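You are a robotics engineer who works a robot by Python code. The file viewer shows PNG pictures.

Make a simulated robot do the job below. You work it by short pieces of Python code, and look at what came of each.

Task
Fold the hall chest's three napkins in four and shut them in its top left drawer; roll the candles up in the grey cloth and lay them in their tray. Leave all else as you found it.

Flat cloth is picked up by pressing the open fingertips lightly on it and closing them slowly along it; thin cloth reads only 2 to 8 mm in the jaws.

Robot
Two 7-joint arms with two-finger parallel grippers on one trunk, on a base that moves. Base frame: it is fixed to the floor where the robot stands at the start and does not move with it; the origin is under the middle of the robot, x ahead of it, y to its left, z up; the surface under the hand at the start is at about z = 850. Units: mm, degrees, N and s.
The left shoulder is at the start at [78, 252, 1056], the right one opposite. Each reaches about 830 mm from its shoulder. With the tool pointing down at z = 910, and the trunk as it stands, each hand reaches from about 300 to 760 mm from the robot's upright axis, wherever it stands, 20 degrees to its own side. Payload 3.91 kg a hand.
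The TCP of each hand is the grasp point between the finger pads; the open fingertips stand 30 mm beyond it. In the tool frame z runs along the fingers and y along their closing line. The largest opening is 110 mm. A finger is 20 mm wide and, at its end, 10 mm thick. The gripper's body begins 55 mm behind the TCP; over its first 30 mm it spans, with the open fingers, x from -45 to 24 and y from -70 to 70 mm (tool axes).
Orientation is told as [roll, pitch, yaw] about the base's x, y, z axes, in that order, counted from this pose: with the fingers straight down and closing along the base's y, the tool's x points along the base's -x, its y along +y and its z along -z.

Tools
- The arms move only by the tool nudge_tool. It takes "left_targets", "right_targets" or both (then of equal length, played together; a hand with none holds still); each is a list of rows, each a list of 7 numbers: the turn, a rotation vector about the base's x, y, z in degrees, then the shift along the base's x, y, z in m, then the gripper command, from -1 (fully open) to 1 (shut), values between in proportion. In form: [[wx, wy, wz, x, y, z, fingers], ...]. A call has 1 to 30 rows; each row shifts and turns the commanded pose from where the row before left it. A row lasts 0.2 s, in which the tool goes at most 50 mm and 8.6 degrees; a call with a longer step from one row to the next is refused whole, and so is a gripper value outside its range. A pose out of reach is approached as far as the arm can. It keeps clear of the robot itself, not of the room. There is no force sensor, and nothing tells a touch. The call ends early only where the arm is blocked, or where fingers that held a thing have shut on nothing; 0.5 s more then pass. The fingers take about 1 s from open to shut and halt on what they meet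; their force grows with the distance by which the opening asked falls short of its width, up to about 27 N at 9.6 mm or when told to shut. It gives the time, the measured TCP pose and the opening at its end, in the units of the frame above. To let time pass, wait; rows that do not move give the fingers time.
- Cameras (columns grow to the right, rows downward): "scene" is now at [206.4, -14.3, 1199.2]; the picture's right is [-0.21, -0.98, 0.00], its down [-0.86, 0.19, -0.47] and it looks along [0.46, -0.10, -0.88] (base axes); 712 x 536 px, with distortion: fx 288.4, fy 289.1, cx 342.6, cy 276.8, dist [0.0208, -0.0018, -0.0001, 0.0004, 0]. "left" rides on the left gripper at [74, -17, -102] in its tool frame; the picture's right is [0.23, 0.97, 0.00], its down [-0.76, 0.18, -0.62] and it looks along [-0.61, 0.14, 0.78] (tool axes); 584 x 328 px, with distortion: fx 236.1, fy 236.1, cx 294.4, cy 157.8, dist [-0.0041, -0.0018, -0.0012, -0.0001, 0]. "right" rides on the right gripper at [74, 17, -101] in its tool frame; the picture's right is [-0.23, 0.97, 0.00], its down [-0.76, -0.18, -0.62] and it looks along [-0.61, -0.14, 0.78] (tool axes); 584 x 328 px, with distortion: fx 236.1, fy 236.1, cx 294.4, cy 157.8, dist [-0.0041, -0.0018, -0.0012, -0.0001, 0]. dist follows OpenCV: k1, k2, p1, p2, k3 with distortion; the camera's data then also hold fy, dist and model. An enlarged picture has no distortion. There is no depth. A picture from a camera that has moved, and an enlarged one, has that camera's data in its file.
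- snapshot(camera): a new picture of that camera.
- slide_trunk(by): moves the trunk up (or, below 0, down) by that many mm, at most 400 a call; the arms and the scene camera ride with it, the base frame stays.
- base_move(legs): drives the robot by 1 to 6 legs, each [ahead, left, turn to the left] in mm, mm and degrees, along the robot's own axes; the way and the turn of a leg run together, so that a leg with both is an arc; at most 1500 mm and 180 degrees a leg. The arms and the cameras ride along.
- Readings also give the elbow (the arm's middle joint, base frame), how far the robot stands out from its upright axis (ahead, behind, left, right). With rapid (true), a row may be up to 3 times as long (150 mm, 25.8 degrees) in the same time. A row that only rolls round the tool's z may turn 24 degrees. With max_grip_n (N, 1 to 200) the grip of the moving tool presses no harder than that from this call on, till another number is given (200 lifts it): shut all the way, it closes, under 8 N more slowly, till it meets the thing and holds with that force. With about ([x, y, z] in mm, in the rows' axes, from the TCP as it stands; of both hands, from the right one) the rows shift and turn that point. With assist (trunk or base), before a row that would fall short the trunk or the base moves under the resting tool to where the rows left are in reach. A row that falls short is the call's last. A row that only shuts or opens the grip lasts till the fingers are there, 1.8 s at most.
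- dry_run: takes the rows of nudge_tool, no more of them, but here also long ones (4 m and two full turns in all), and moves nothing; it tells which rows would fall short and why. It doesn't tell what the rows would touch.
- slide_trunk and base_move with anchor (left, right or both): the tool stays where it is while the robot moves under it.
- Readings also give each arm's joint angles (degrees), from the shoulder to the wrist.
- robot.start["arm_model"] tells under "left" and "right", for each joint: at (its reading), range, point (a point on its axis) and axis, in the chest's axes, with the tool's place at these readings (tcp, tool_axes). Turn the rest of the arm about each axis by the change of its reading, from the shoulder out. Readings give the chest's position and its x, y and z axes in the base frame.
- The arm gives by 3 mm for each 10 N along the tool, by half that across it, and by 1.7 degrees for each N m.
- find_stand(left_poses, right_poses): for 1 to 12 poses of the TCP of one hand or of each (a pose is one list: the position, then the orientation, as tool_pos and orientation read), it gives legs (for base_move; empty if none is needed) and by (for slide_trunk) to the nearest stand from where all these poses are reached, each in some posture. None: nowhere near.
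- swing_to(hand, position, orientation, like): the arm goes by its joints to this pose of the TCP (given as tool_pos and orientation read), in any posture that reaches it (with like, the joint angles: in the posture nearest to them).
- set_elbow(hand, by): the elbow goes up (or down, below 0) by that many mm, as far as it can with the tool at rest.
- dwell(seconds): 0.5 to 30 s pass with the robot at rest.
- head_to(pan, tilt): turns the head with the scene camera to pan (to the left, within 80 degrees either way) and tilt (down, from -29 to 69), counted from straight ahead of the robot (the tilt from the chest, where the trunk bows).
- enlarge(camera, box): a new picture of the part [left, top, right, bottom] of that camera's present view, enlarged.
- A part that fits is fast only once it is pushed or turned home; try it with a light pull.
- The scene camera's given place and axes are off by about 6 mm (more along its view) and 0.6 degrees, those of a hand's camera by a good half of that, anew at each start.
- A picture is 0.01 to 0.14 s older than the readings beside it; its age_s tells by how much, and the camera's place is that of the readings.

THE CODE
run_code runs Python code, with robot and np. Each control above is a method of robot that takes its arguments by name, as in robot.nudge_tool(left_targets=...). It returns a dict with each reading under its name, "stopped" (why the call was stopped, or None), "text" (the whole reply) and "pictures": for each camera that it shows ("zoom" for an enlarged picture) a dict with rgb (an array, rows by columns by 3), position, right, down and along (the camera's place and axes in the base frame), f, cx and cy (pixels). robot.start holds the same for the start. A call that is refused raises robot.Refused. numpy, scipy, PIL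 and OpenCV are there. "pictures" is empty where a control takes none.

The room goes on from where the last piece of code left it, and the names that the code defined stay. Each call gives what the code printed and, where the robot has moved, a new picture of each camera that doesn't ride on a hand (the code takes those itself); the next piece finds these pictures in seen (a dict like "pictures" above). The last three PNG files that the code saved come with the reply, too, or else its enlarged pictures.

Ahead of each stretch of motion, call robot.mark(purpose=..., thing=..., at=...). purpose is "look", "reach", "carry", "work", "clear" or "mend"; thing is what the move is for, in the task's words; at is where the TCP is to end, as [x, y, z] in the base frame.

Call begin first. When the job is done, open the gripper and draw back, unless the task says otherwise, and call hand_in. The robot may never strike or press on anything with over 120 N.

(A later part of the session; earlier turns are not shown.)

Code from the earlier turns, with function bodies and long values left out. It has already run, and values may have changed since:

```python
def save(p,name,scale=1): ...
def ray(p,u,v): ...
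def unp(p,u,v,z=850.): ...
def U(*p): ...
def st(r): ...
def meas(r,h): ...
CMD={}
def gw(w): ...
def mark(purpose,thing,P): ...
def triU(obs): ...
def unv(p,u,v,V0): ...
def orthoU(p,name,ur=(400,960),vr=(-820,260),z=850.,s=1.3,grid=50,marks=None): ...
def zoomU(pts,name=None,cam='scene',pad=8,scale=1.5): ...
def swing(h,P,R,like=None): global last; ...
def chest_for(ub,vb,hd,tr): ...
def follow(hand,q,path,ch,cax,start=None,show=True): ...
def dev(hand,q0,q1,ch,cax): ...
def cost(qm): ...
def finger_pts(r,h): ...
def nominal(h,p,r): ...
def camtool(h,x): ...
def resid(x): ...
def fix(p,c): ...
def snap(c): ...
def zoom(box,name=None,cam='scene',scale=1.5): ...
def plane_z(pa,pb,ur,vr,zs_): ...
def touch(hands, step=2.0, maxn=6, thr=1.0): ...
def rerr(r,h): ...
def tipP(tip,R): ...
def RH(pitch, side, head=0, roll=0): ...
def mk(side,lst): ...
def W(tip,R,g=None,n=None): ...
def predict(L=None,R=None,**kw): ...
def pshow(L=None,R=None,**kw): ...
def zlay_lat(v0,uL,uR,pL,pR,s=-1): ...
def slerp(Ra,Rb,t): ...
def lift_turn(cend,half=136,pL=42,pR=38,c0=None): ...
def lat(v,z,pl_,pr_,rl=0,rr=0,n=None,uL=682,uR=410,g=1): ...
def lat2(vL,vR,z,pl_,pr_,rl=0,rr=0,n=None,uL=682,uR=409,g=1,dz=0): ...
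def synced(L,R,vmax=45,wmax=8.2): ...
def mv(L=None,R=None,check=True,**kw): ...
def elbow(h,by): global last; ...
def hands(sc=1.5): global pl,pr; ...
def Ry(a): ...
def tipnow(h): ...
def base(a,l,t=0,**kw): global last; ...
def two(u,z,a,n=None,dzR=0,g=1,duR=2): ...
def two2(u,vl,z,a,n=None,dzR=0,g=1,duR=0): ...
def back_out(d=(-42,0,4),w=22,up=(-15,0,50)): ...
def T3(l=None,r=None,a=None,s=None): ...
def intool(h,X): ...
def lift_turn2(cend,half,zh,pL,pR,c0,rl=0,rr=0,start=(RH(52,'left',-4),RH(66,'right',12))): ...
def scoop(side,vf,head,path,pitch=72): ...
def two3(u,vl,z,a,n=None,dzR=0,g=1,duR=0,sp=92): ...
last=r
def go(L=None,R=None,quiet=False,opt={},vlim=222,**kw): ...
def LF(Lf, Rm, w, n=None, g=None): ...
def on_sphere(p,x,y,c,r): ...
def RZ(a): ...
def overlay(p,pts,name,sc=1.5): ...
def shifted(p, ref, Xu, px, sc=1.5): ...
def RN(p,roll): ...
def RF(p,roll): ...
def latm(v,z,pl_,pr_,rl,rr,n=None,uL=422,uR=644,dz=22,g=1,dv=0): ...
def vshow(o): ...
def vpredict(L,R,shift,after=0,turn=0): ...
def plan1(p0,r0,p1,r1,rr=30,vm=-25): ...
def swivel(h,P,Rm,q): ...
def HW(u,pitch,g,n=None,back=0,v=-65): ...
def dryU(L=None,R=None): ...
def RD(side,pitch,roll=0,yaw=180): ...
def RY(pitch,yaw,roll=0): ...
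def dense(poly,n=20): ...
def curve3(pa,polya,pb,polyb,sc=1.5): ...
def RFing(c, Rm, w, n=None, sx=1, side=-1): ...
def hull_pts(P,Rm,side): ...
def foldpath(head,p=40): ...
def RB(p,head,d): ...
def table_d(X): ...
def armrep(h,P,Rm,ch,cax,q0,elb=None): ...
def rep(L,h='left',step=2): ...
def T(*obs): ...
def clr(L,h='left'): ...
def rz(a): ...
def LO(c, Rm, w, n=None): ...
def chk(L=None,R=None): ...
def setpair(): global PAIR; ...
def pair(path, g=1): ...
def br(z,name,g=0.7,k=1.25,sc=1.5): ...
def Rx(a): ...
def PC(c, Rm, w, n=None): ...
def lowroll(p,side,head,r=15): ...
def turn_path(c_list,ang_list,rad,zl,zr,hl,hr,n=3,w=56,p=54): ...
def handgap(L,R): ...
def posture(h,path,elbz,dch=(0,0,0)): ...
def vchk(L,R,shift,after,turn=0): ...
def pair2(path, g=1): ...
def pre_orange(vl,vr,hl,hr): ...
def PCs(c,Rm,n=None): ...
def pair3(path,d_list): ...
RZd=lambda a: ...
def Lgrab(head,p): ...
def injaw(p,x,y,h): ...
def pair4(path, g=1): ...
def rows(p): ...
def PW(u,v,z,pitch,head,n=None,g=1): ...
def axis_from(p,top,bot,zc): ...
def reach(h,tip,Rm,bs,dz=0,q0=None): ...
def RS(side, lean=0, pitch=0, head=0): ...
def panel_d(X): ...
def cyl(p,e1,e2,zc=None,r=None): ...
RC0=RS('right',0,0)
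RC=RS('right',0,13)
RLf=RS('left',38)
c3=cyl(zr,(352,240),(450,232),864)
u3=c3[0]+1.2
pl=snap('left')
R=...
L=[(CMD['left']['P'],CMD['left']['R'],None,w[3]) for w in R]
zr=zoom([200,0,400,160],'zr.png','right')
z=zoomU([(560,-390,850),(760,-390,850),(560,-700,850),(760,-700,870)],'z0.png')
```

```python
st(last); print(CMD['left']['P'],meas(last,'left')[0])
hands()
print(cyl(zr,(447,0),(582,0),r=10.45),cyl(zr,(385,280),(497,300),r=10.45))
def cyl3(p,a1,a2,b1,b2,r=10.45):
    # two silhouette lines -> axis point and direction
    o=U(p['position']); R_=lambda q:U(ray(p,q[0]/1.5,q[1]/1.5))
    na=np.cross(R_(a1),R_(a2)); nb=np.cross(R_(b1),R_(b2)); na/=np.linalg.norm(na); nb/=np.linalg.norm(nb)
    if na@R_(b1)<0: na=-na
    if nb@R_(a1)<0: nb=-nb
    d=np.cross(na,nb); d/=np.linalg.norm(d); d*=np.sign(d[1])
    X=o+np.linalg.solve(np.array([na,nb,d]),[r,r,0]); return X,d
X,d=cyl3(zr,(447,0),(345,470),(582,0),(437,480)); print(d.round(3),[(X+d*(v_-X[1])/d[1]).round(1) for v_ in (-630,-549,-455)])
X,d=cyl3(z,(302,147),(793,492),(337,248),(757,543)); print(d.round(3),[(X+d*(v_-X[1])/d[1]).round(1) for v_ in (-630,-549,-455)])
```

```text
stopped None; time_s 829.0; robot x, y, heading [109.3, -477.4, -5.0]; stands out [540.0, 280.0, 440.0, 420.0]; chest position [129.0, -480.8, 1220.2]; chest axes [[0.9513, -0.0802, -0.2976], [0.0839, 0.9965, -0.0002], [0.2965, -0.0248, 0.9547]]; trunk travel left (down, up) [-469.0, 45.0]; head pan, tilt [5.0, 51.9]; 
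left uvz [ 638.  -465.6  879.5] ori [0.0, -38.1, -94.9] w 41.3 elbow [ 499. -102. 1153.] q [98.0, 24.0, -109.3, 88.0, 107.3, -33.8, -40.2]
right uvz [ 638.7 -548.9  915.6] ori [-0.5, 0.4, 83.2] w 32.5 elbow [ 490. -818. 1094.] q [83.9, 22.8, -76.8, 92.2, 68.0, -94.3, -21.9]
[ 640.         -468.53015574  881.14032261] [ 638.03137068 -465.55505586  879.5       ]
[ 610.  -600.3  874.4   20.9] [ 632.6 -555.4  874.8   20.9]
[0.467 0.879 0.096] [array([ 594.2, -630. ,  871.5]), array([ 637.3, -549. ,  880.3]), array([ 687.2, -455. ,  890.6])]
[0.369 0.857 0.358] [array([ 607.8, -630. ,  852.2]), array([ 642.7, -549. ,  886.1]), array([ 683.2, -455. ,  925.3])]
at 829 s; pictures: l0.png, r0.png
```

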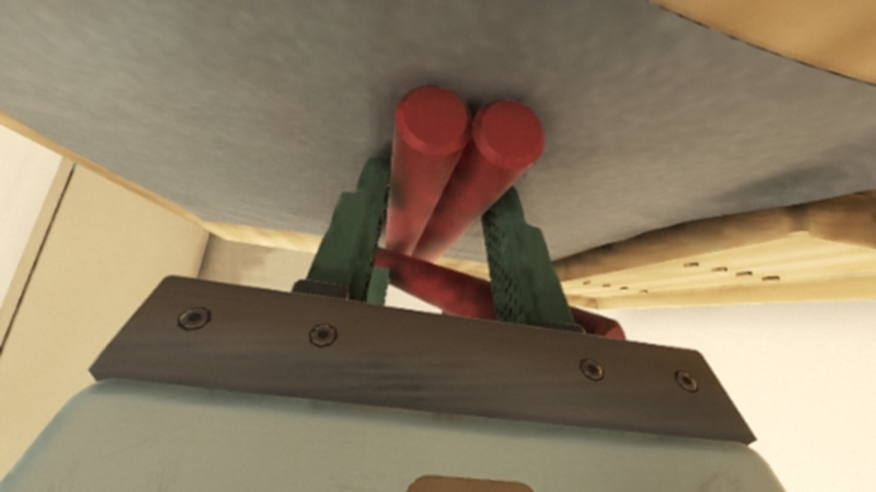

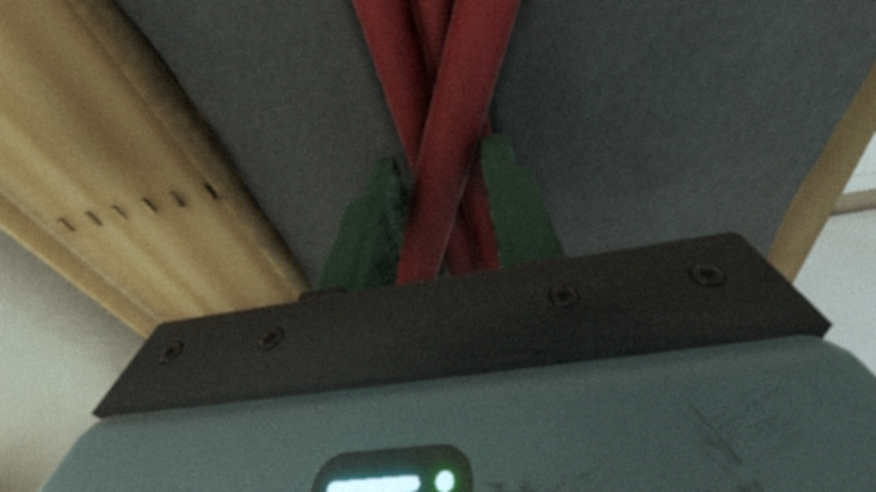

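```python
def midplane(p,a1,a2,b1,b2):
    o=U(p['position']); R_=lambda q:U(ray(p,q[0]/1.5,q[1]/1.5))
    na=np.cross(R_(a1),R_(a2)); nb=np.cross(R_(b1),R_(b2)); na/=np.linalg.norm(na); nb/=np.linalg.norm(nb)
    if na@nb<0: nb=-nb
    n=na+nb; n/=np.linalg.norm(n); return n,n@o
P1=midplane(zr,(447,0),(345,470),(582,0),(437,480)); P2=midplane(z,(302,147),(793,492),(337,248),(757,543))
for v_ in (-630,-549,-455):
    print(np.linalg.solve(np.array([P1[0],P2[0],[0,1,0]]),[P1[1],P2[1],v_]).round(1))
print(P1[0],P2[0])
zl=zoom([230,150,440,250],'zl.png','left')
z1=zoomU([(600,-440,860),(720,-440,900),(600,-580,860),(720,-580,900)],'z1.png')
```

```text
[ 593.9 -630.   868.9]
[ 638.6 -549.   891. ]
[ 690.3 -455.   916.7]
[ 0.88288181 -0.45770081 -0.1050223 ] [-0.66018645  0.51343939 -0.54820968]
at 829 s; pictures: zl.png, z1.png
```

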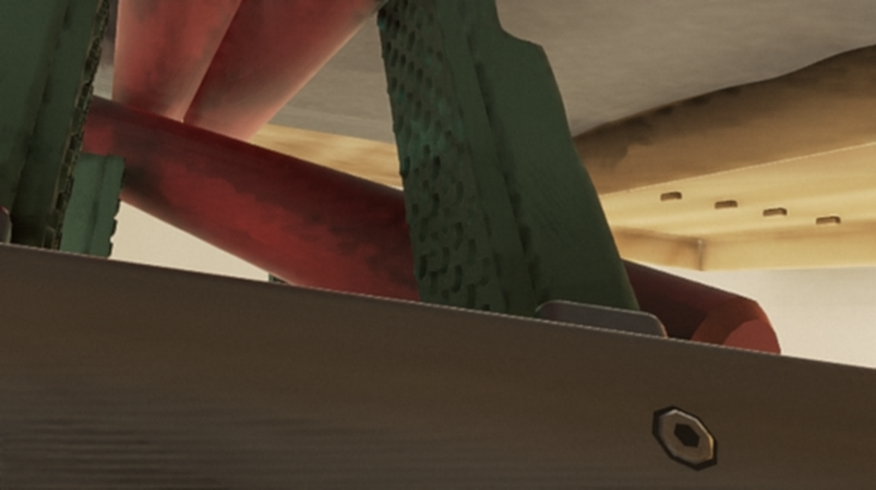

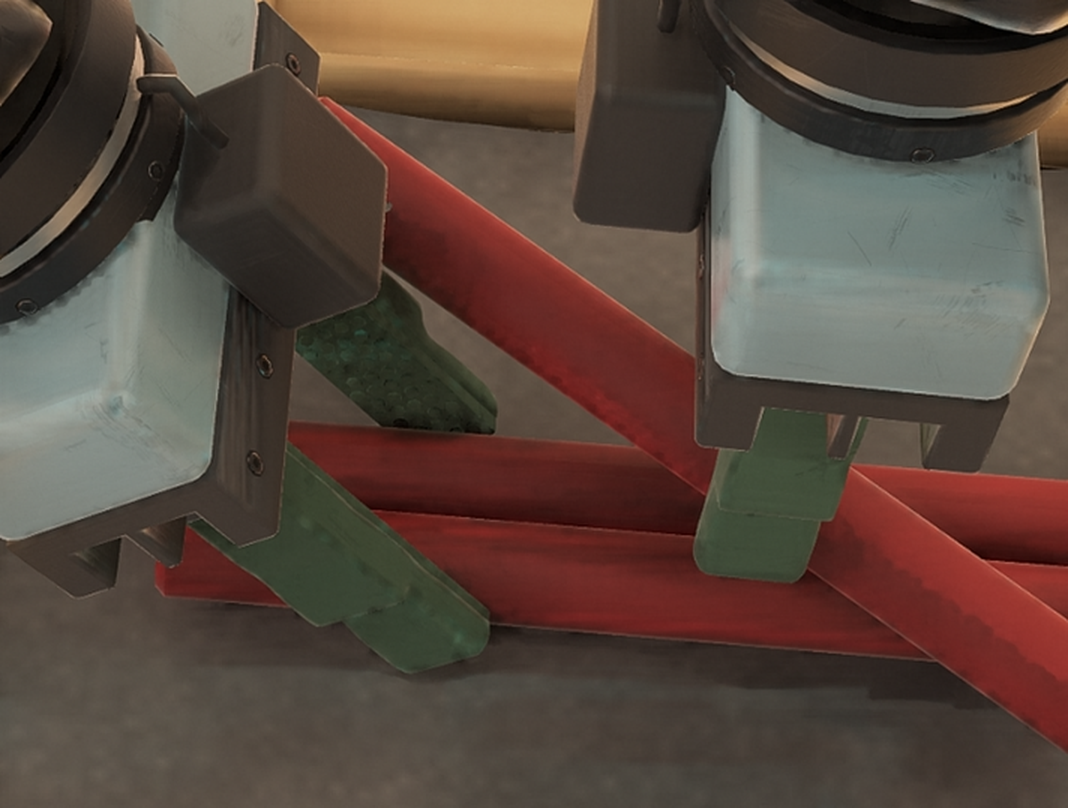

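```python
R=[W((640,-550,888),RC0,1,2),W((664,-563,896),RC0,1,3),W((688,-585,903),RC0,1,3),W((690,-602,904),RC0,1,2)]
mark('mend','candles',(690,-602,934))
r=mv(None,R)
pr=snap('right'); zr=zoom([200,0,400,160],'zr.png','right'); pl=snap('left'); save(pl,'l0.png',1.5)
z=zoomU([(560,-390,850),(760,-390,850),(560,-700,850),(760,-700,870)],'z0.png')
```

```text
STOPPED time_s: 830.7
left_tool_pos: [594.1, -525.4, 881.2]
left_orientation: [0.1, -38.1, -95.2]
left_gripper_width: 41.6
left_joint angles: [98.1, 23.7, -108.9, 87.5, 107.7, -34.2, -40.7]
left_elbow: [488.0, -150.0, 1153.9]
right_tool_pos: [618.2, -632.9, 929.2]
right_orientation: [0.1, -0.2, 84.9]
right_gripper_width: 16.4
right_joint angles: [86.1, 23.6, -75.1, 85.7, 70.4, -94.1, -30.9]
right_elbow: [415.0, -865.0, 1107.1]
right joints allow a turn about the tool's z of: [210.0, -140.0]
trunk travel left (down, up): [-469.0, 45.0]
robot x, y, heading: [109.4, -477.4, -5.0]
stands out: [570.0, 280.0, 430.0, 430.0]
chest position: [129.7, -481.3, 1220.1]
chest axes: [[0.9511, -0.0801, -0.2984], [0.084, 0.9965, 0.0001], [0.2973, -0.0252, 0.9544]]
head pan, tilt: [5.0, 51.9]
stopped in row 7 (right hand): the held thing left the tool; the commanded pose is now the measured one
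right t 830.7 at [ 674.  -573.1  929.2] err [0. 0. 0.] rot err [0. 0. 0.] w 16.4 elbow [ 493. -823. 1107.] q [ 86.  24. -75.  86.  70. -94. -31.]
at 831 s; pictures: scene, zr.png, l0.png, z0.png
```

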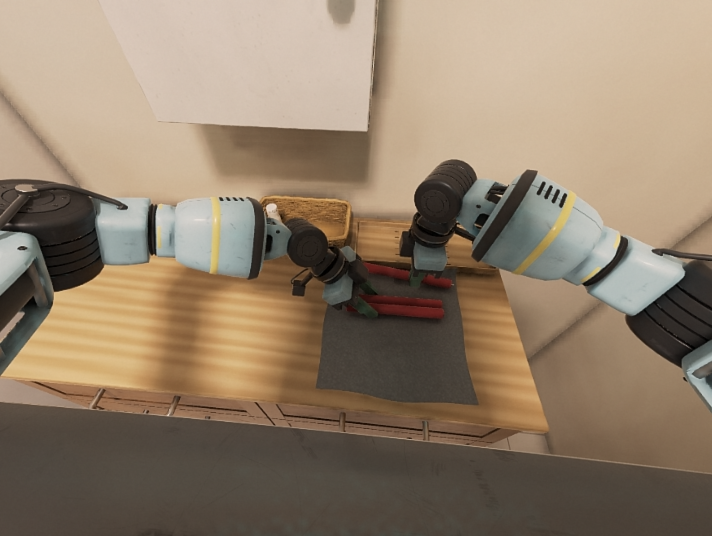

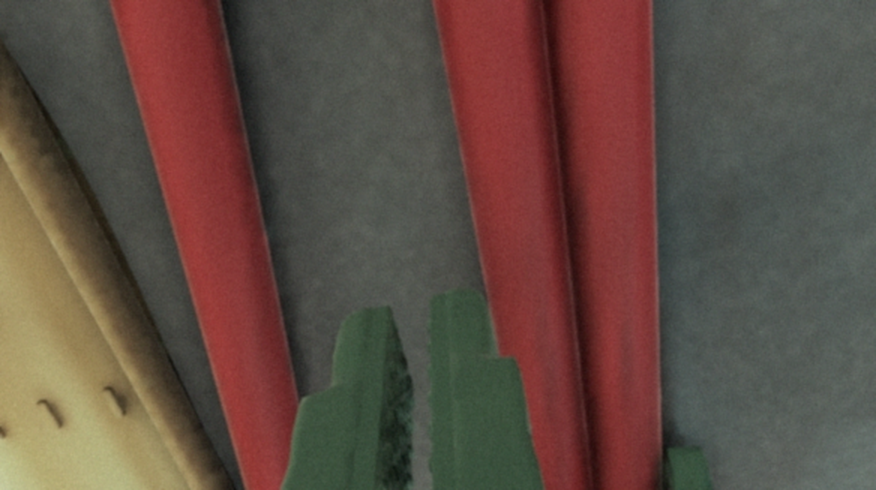

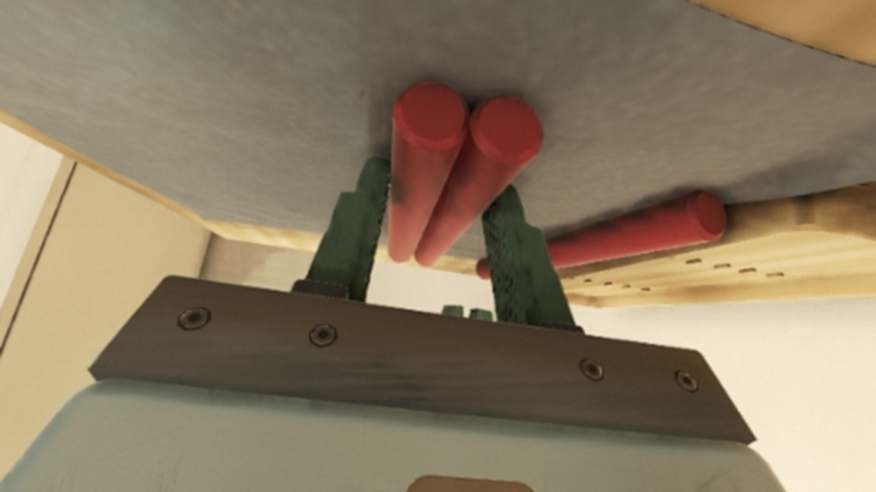

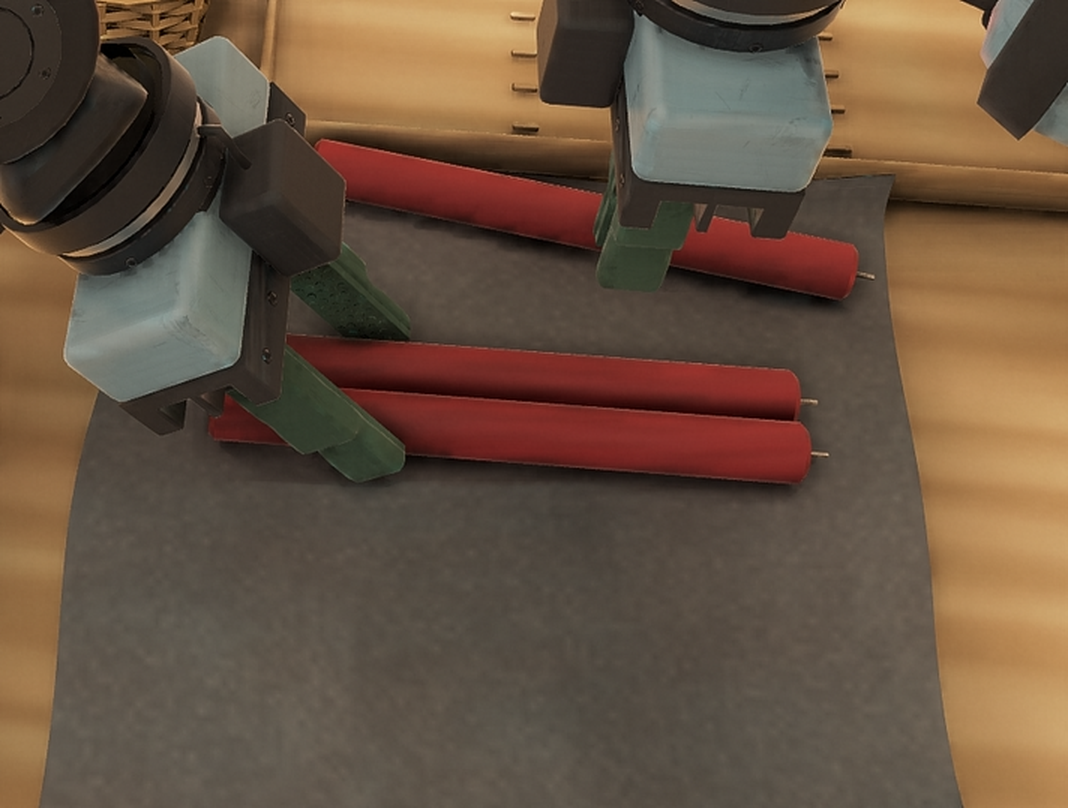

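```python
pr=snap('right'); save(pr,'r0.png',1.5); zr=zoom([200,0,400,160],'zr.png','right')
z=zoomU([(560,-390,850),(760,-390,850),(560,-700,850),(760,-700,870)],'z0.png')
r=robot.snapshot(camera='left'); print(r.get('time_s'),r.get('right_gripper_width'))
```

```text
None None
at 831 s; pictures: r0.png, zr.png, z0.png
```

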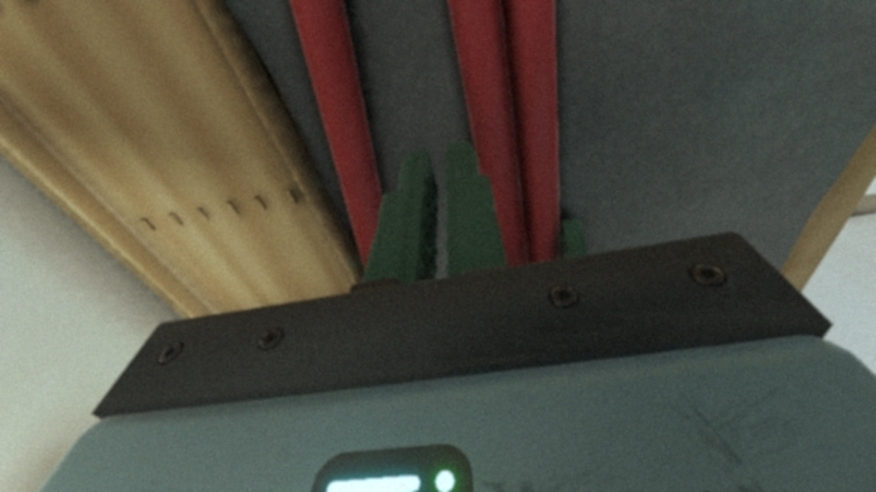

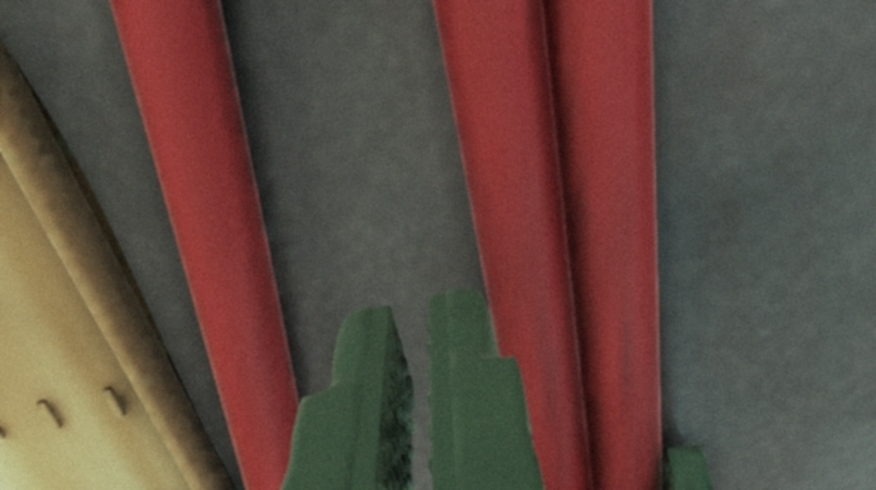

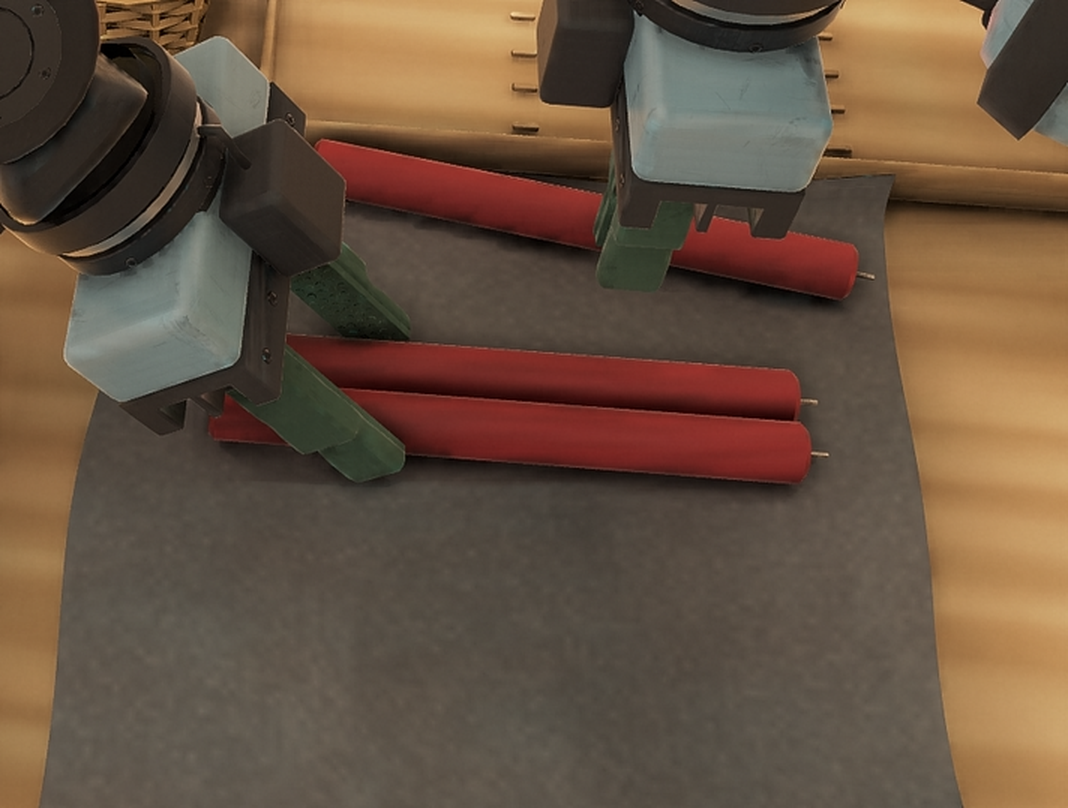

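```python
def axis_z(P,z_,vs): return [np.linalg.solve(np.array([P[0],[0,0,1],[0,1,0]]),[P[1],z_,v_]).round(1) for v_ in vs]
P1=midplane(zr,(110,0),(243,485),(219,0),(297,395)); P2=midplane(z,(325,140),(855,244),(347,199),(842,299))
print(axis_z(P1,860,(-470,-570,-660)),axis_z(P2,860,(-470,-570,-660)))
print('ends',U(unp(z,316/1.5,167/1.5,860)).round(1),U(unp(z,853/1.5,272/1.5,860)).round(1), U(unp(pl,710/1.5,217/1.5,860)).round(1))
Pf=midplane(zr,(433,0),(482,280),(543,0),(572,280)); Pn=midplane(zr,(545,0),(590,470),(652,0),(661,450))
print(axis_z(Pf,860,(-440,-540,-640)),axis_z(Pn,860,(-440,-540,-640)))
print('pair ends',[U(unp(z,x/1.5,y/1.5,860)).round(1) for x,y in [(211,413),(808,452),(797,398)]])
```

```text
[array([ 737.7, -470. ,  860. ]), array([ 721.1, -570. ,  860. ]), array([ 706.1, -660. ,  860. ])] [array([ 742.3, -470. ,  860. ]), array([ 726., -570.,  860.]), array([ 711.2, -660. ,  860. ])]
ends [ 742.2 -466.3  860. ] [ 710.7 -664.5  860. ] [ 738.1 -455.3  860. ]
[array([ 649.6, -440. ,  860. ]), array([ 649.4, -540. ,  860. ]), array([ 649.1, -640. ,  860. ])] [array([ 629.2, -440. ,  860. ]), array([ 628.7, -540. ,  860. ]), array([ 628.3, -640. ,  860. ])]
pair ends [array([ 628. , -435.8,  860. ]), array([ 631.8, -639.1,  860. ]), array([ 653.4, -637.8,  860. ])]
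at 831 s; pictures: none, as the robot has not moved
```

```python
RD=RS('right',0,0,-9.4)
R=[W((708,-571,897),RD,gw(30),2),W((721,-570,880),RD,gw(30),2),W((721,-570,853.2),RD,gw(30),3)]
chk(None,R)
mark('mend','candles',(721,-570,883))
r=mv(None,R)
pr=snap('right'); zr=zoom([200,0,400,160],'zr.png','right')
if abs(meas(r,'right')[0][2]-CMD['right']['P'][2])<1.5:
    r=go(None,[(None,None,1,1)],opt={'max_grip_n':12})
z=zoomU([(560,-390,850),(760,-390,850),(560,-700,850),(760,-700,870)],'z0.png')
```

```text
right err 0.0 fore-panel 306 wrist-table/panel [169. 248.] hull panel 168.0 table 89.0 low v None | elbow v -813.0 -784.0 end [ 500. -784. 1095.] q2 17.0 q4 81.0 q6 -94.0 -88.0 q7 -31.0 -27.0
right t 833.2 at [ 721.1 -570.2  883.7] err [ 0.1 -0.2  0.5] rot err [0.1 0.1 0.2] w 30.1 elbow [ 500. -784. 1093.] q [ 84.  17. -75.  68.  67. -89. -32.]
right t 834.4 at [ 721.1 -570.2  883.4] err [ 0.1 -0.2  0.2] rot err [0.1 0.1 0.2] w 20.3 elbow [ 500. -784. 1093.] q [ 84.  17. -75.  68.  67. -88. -32.]
at 834 s; pictures: scene, zr.png, z0.png
```

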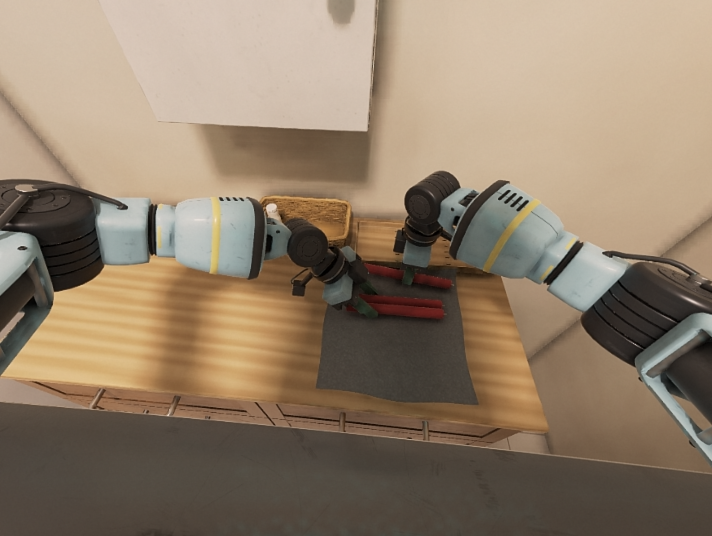

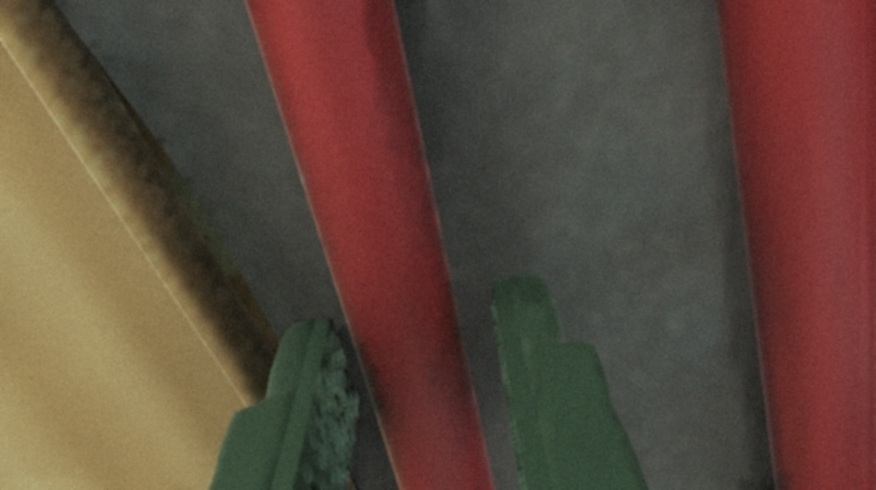

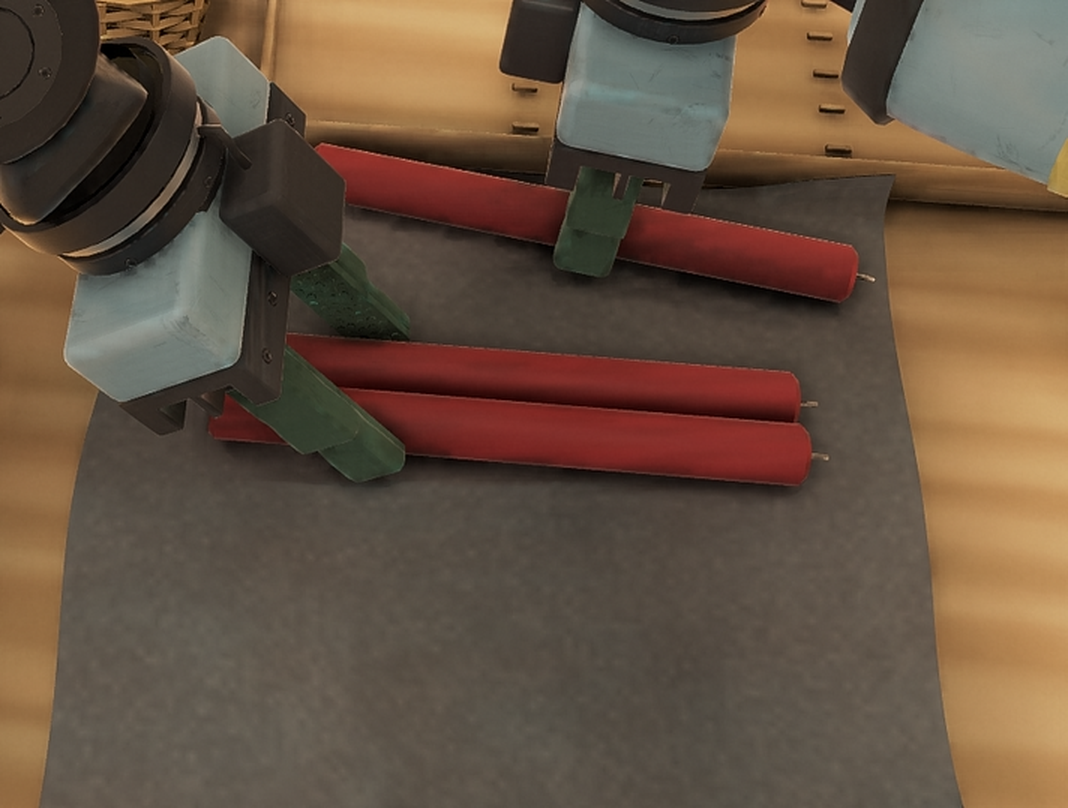

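```python
R=[W((717,-582,874),RS('right',0,0,-7),1,2),W((700,-606,888),RC0,1,2),W((650,-608,886),RC0,1,2),W((638.5,-600,880),RC0,1,2)]
mark('carry','candles',(638.5,-542,901))
r=mv(None,R)
pr=snap('right'); zr=zoom([200,0,400,160],'zr.png','right'); zl=zoom([230,40,400,210],'zl.png','left')
z=zoomU([(560,-390,850),(760,-390,850),(560,-700,850),(760,-700,870)],'z0.png')
```

```text
right t 836.4 at [ 638.5 -599.7  910.2] err [0.  0.3 0.2] rot err [-0.1  0.1  0.2] w 20.3 elbow [ 472. -859. 1094.] q [ 82.  30. -76.  96.  69. -93. -28.]
at 836 s; pictures: scene, zr.png, zl.png, z0.png
```

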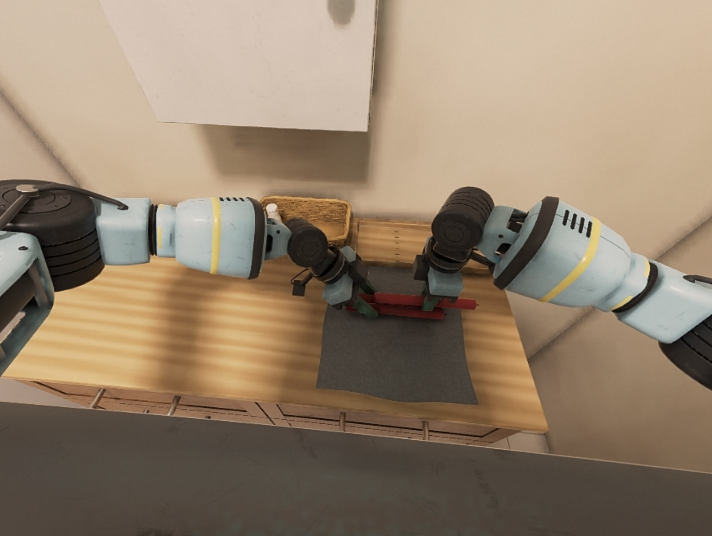

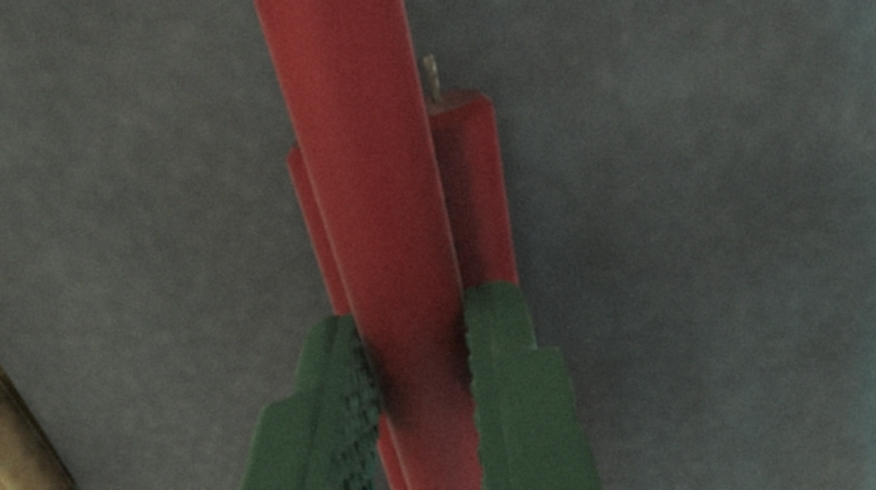

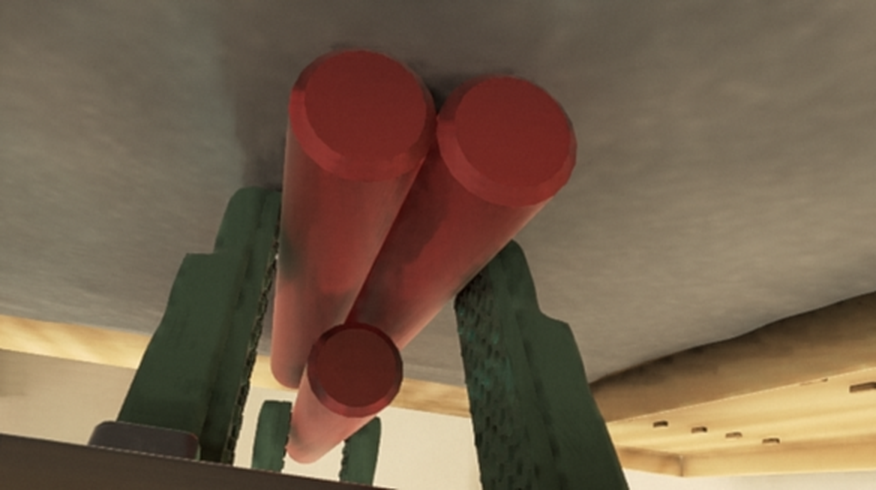

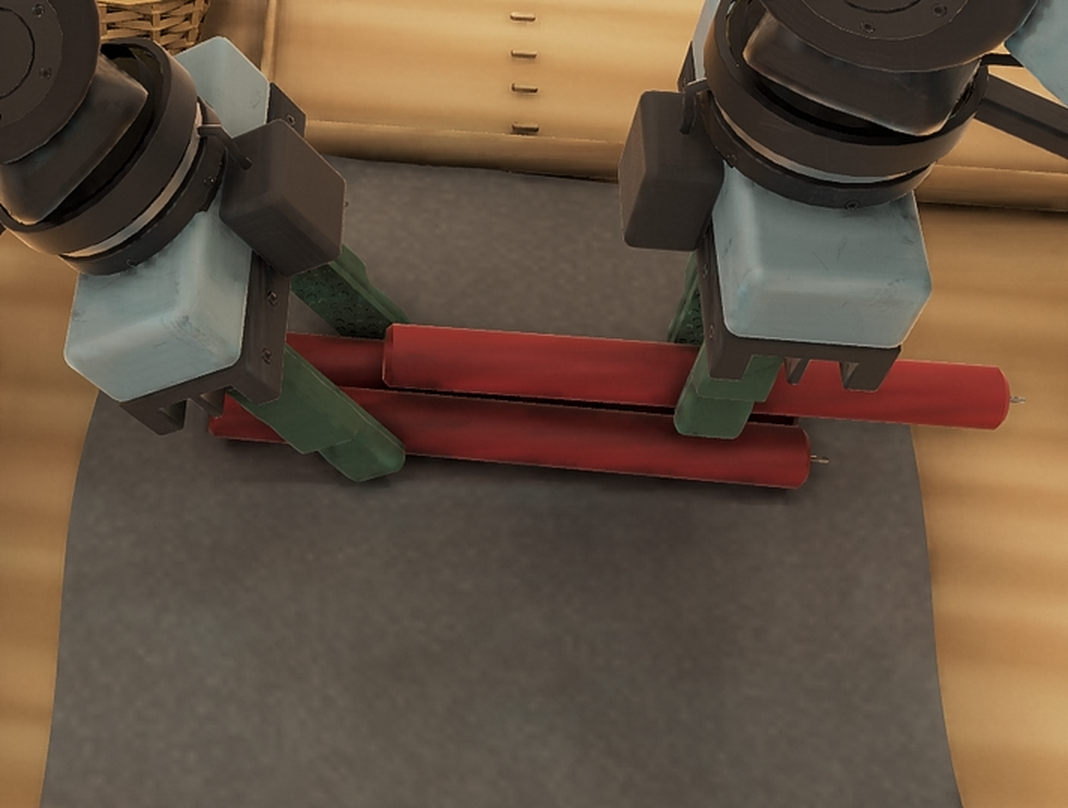

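```python
print(T((zl,357,369),(z,387,356)), T((zl,362,105),(z,211,413)))
R=[W((638.5,-570,879),RC0,1,2),W((638.5,-544,877),RC0,1,3)]
L=[(CMD['left']['P'],CMD['left']['R'],None,w[3]) for w in R]
print(handgap(L,R))
r=mv(None,R)
pr=snap('right'); zr=zoom([200,0,400,160],'zr.png','right'); zl=zoom([230,40,400,210],'zl.png','left')
z=zoomU([(560,-390,850),(760,-390,850),(560,-700,850),(760,-700,870)],'z0.png')
```

```text
(array([ 641.4, -494.1,  882.9]), array([0.2, 0.2])) (array([ 629.6, -435.6,  856.5]), array([0.4, 0.4]))
[59. 44. 36. 27. 19.]
right t 837.8 at [ 638.1 -543.6  906.9] err [-0.4  0.4 -0.1] rot err [-0.2  0.1  0.2] w 20.3 elbow [ 489. -813. 1087.] q [ 82.  22. -76.  91.  67. -94. -24.]
at 838 s; pictures: scene, zr.png, zl.png, z0.png
```

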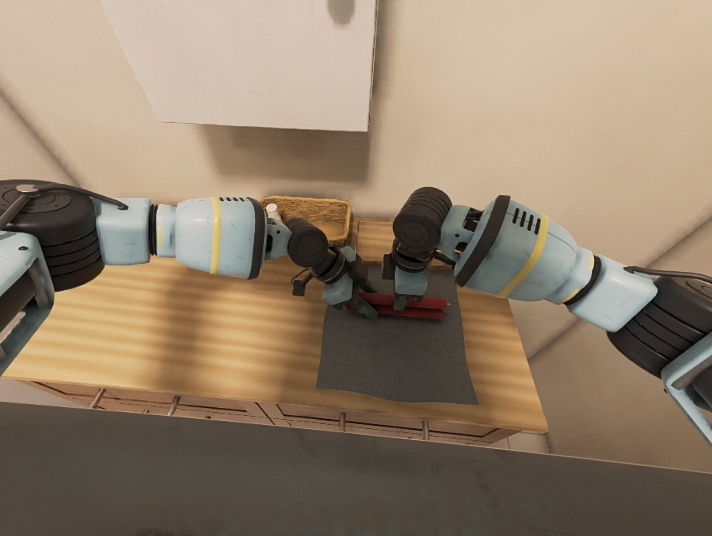

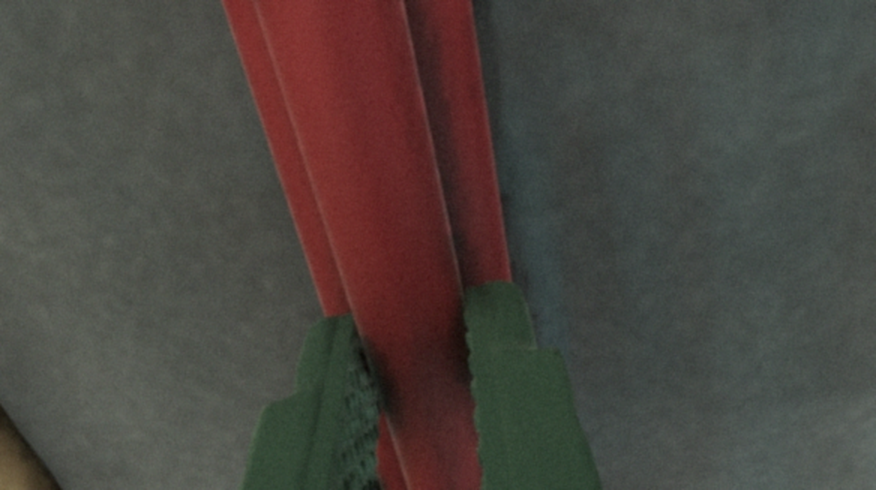

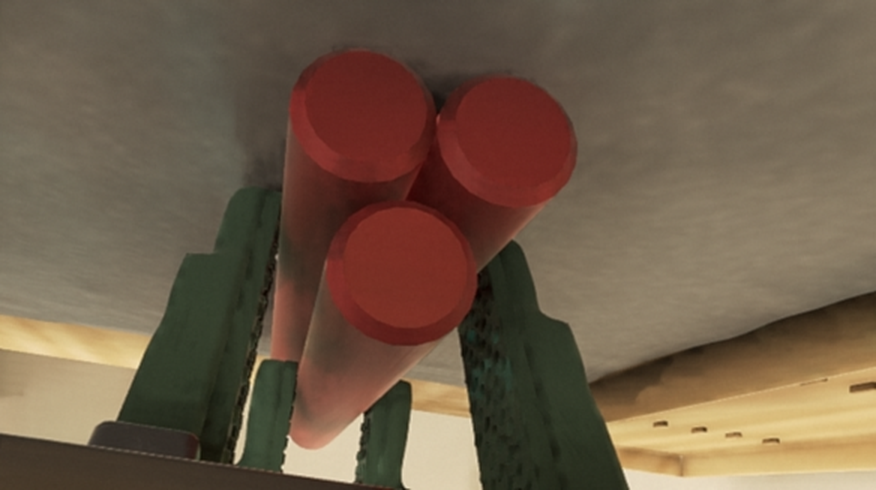

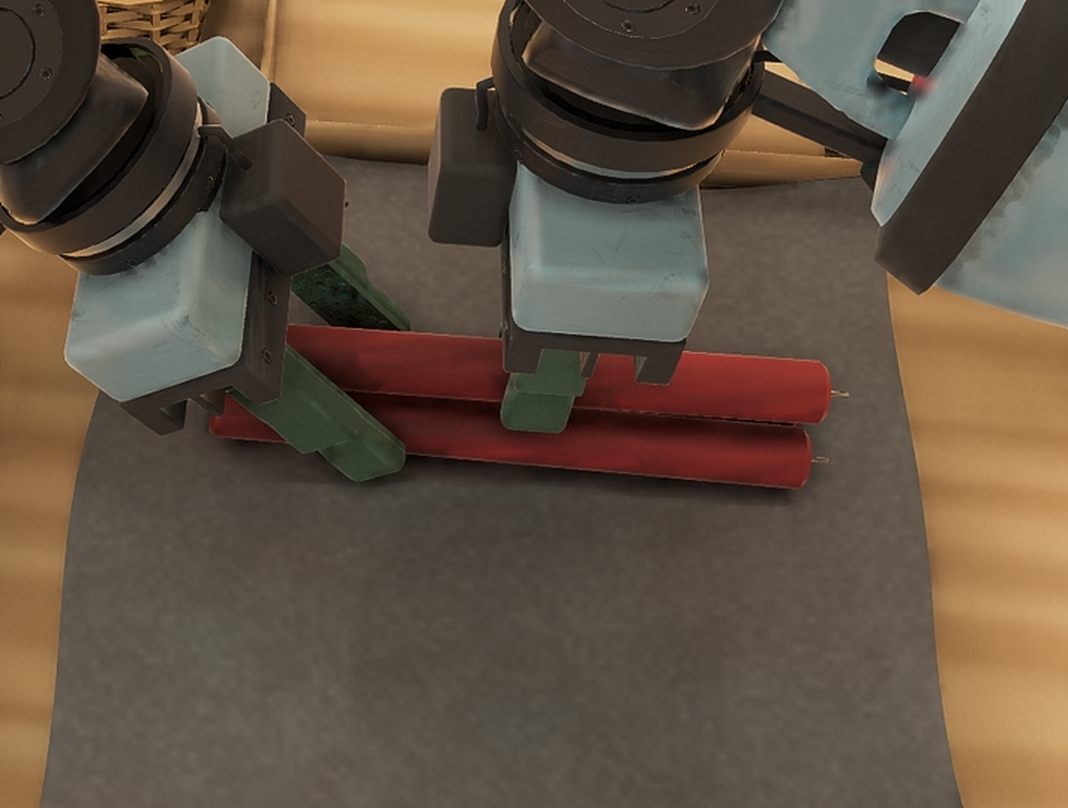

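```python
print([unv(zl,x/1.5,y/1.5,v_).round(1) for x,y,v_ in [(362,105,-435.6),(512,134,-435.6),(401,272,-438)]])
r=go(None,[W((638.3,-542.3,872.2),RC0,1,3)])
touch(['right'],0.8,2,thr=0.35)
zl=zoom([230,40,400,210],'zl.png','left')
```

```text
[array([ 629.4, -435.6,  856.2]), array([ 652. , -435.6,  855.4]), array([ 638.6, -438. ,  879.1])]
right t 838.6 at [ 638.4 -542.2  902.1] err [ 0.1  0.1 -0.1] rot err [0.  0.  0.1] w 20.3 elbow [ 488. -811. 1085.] q [ 82.  22. -77.  90.  67. -94. -24.]
right cmd 901.4 z 902.1 lag 0.8
at 839 s; pictures: scene, zl.png
```

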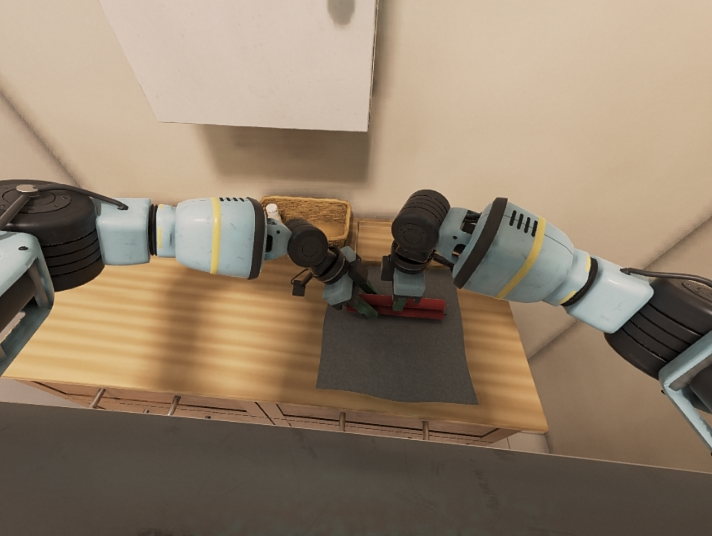

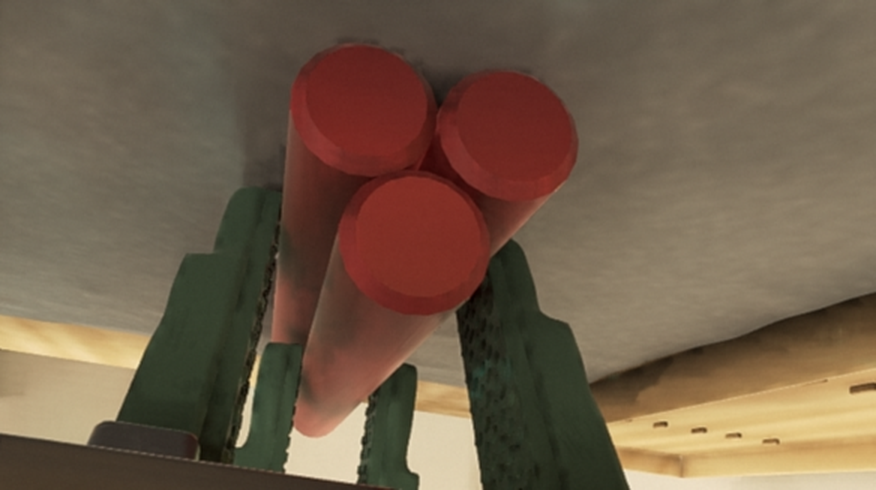

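```python
mark('clear','candles',(640,-560,930))
r=go(None,[W((638.3,-542.3,872.3),RC0,1,1),(None,None,gw(27),3),W((638.3,-546,896),RC0,gw(27),2)])
zl=zoom([230,40,400,210],'zl.png','left')
r=go([(None,None,gw(47),4),(None,None,gw(47),5)],None)
zl2=zoom([230,40,400,210],'zl2.png','left')
z=zoomU([(560,-390,850),(760,-390,850),(560,-700,850),(760,-700,870)],'z0.png')
```

```text
right t 840.5 at [ 637.5 -545.7  925.9] err [-0.8  0.3 -0.1] rot err [ 0.1 -0.   0. ] w 27.3 elbow [ 490. -816. 1094.] q [ 84.  22. -75.  93.  68. -96. -23.]
left t 842.4 at [ 640.  -468.3  881. ] err [-0.   0.2 -0.1] rot err [-0.1 -0.   0.1] w 47.2 elbow [ 500. -105. 1153.] q [  98.   24. -109.   87.  108.  -34.  -41.]
at 842 s; pictures: scene, zl.png, zl2.png, z0.png
```

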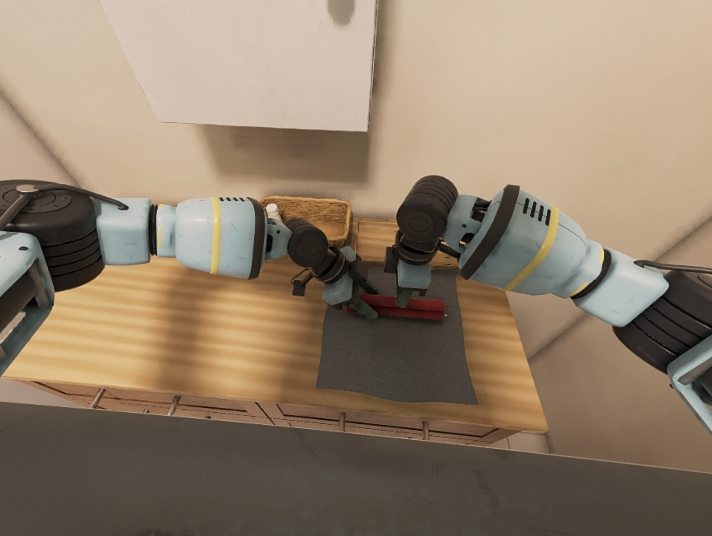

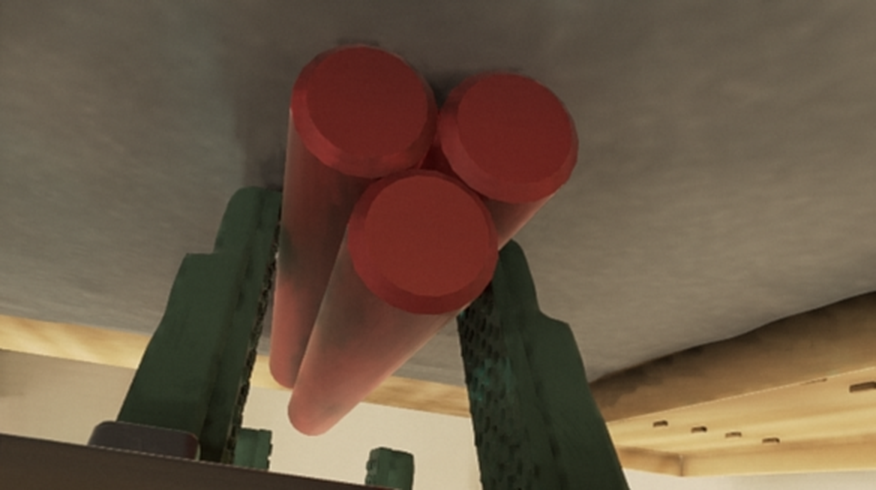

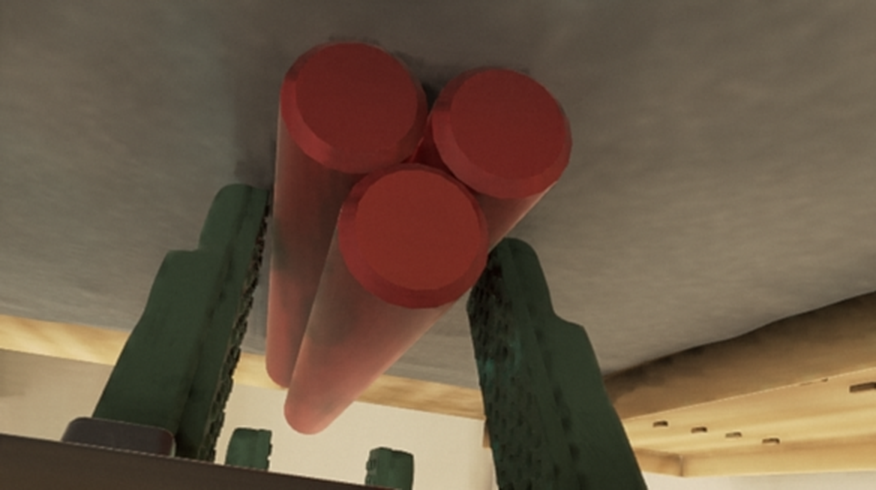

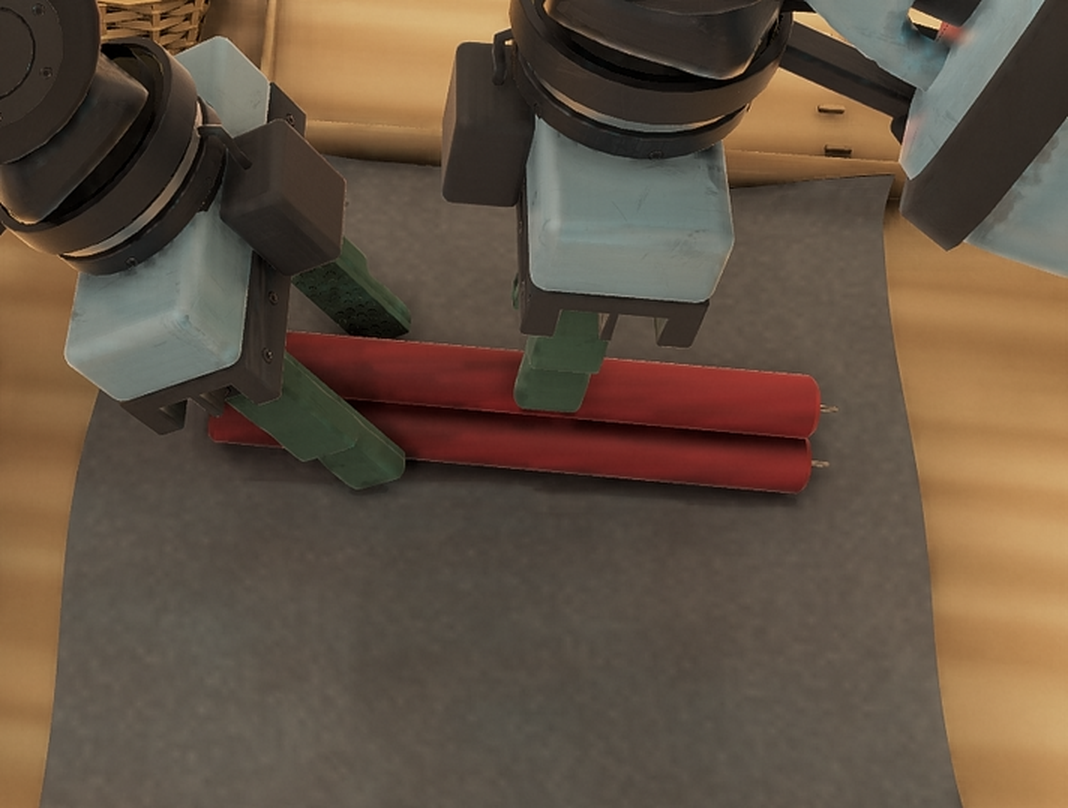

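```python
a=zoom([265,50,360,160],'zl.png','left')
last=robot.dwell(seconds=4)
b=zoom([265,50,360,160],'zl2.png','left')
import cv2
def redmask(p):
    im=p['rgb'].astype(int); return (im[...,0]>1.7*im[...,1])&(im[...,0]>50)
ma,mb=redmask(a),redmask(b); print(ma.sum(),mb.sum(),(ma^mb).sum())
for row in (60,70,80): print(np.where(ma[row])[0][[0,-1]],np.where(mb[row])[0][[0,-1]])
```

```text
60445 60062 1231
[138 409] [138 409]
[136 418] [136 417]
[137 424] [137 424]
at 846 s; pictures: scene, zl.png, zl2.png
```

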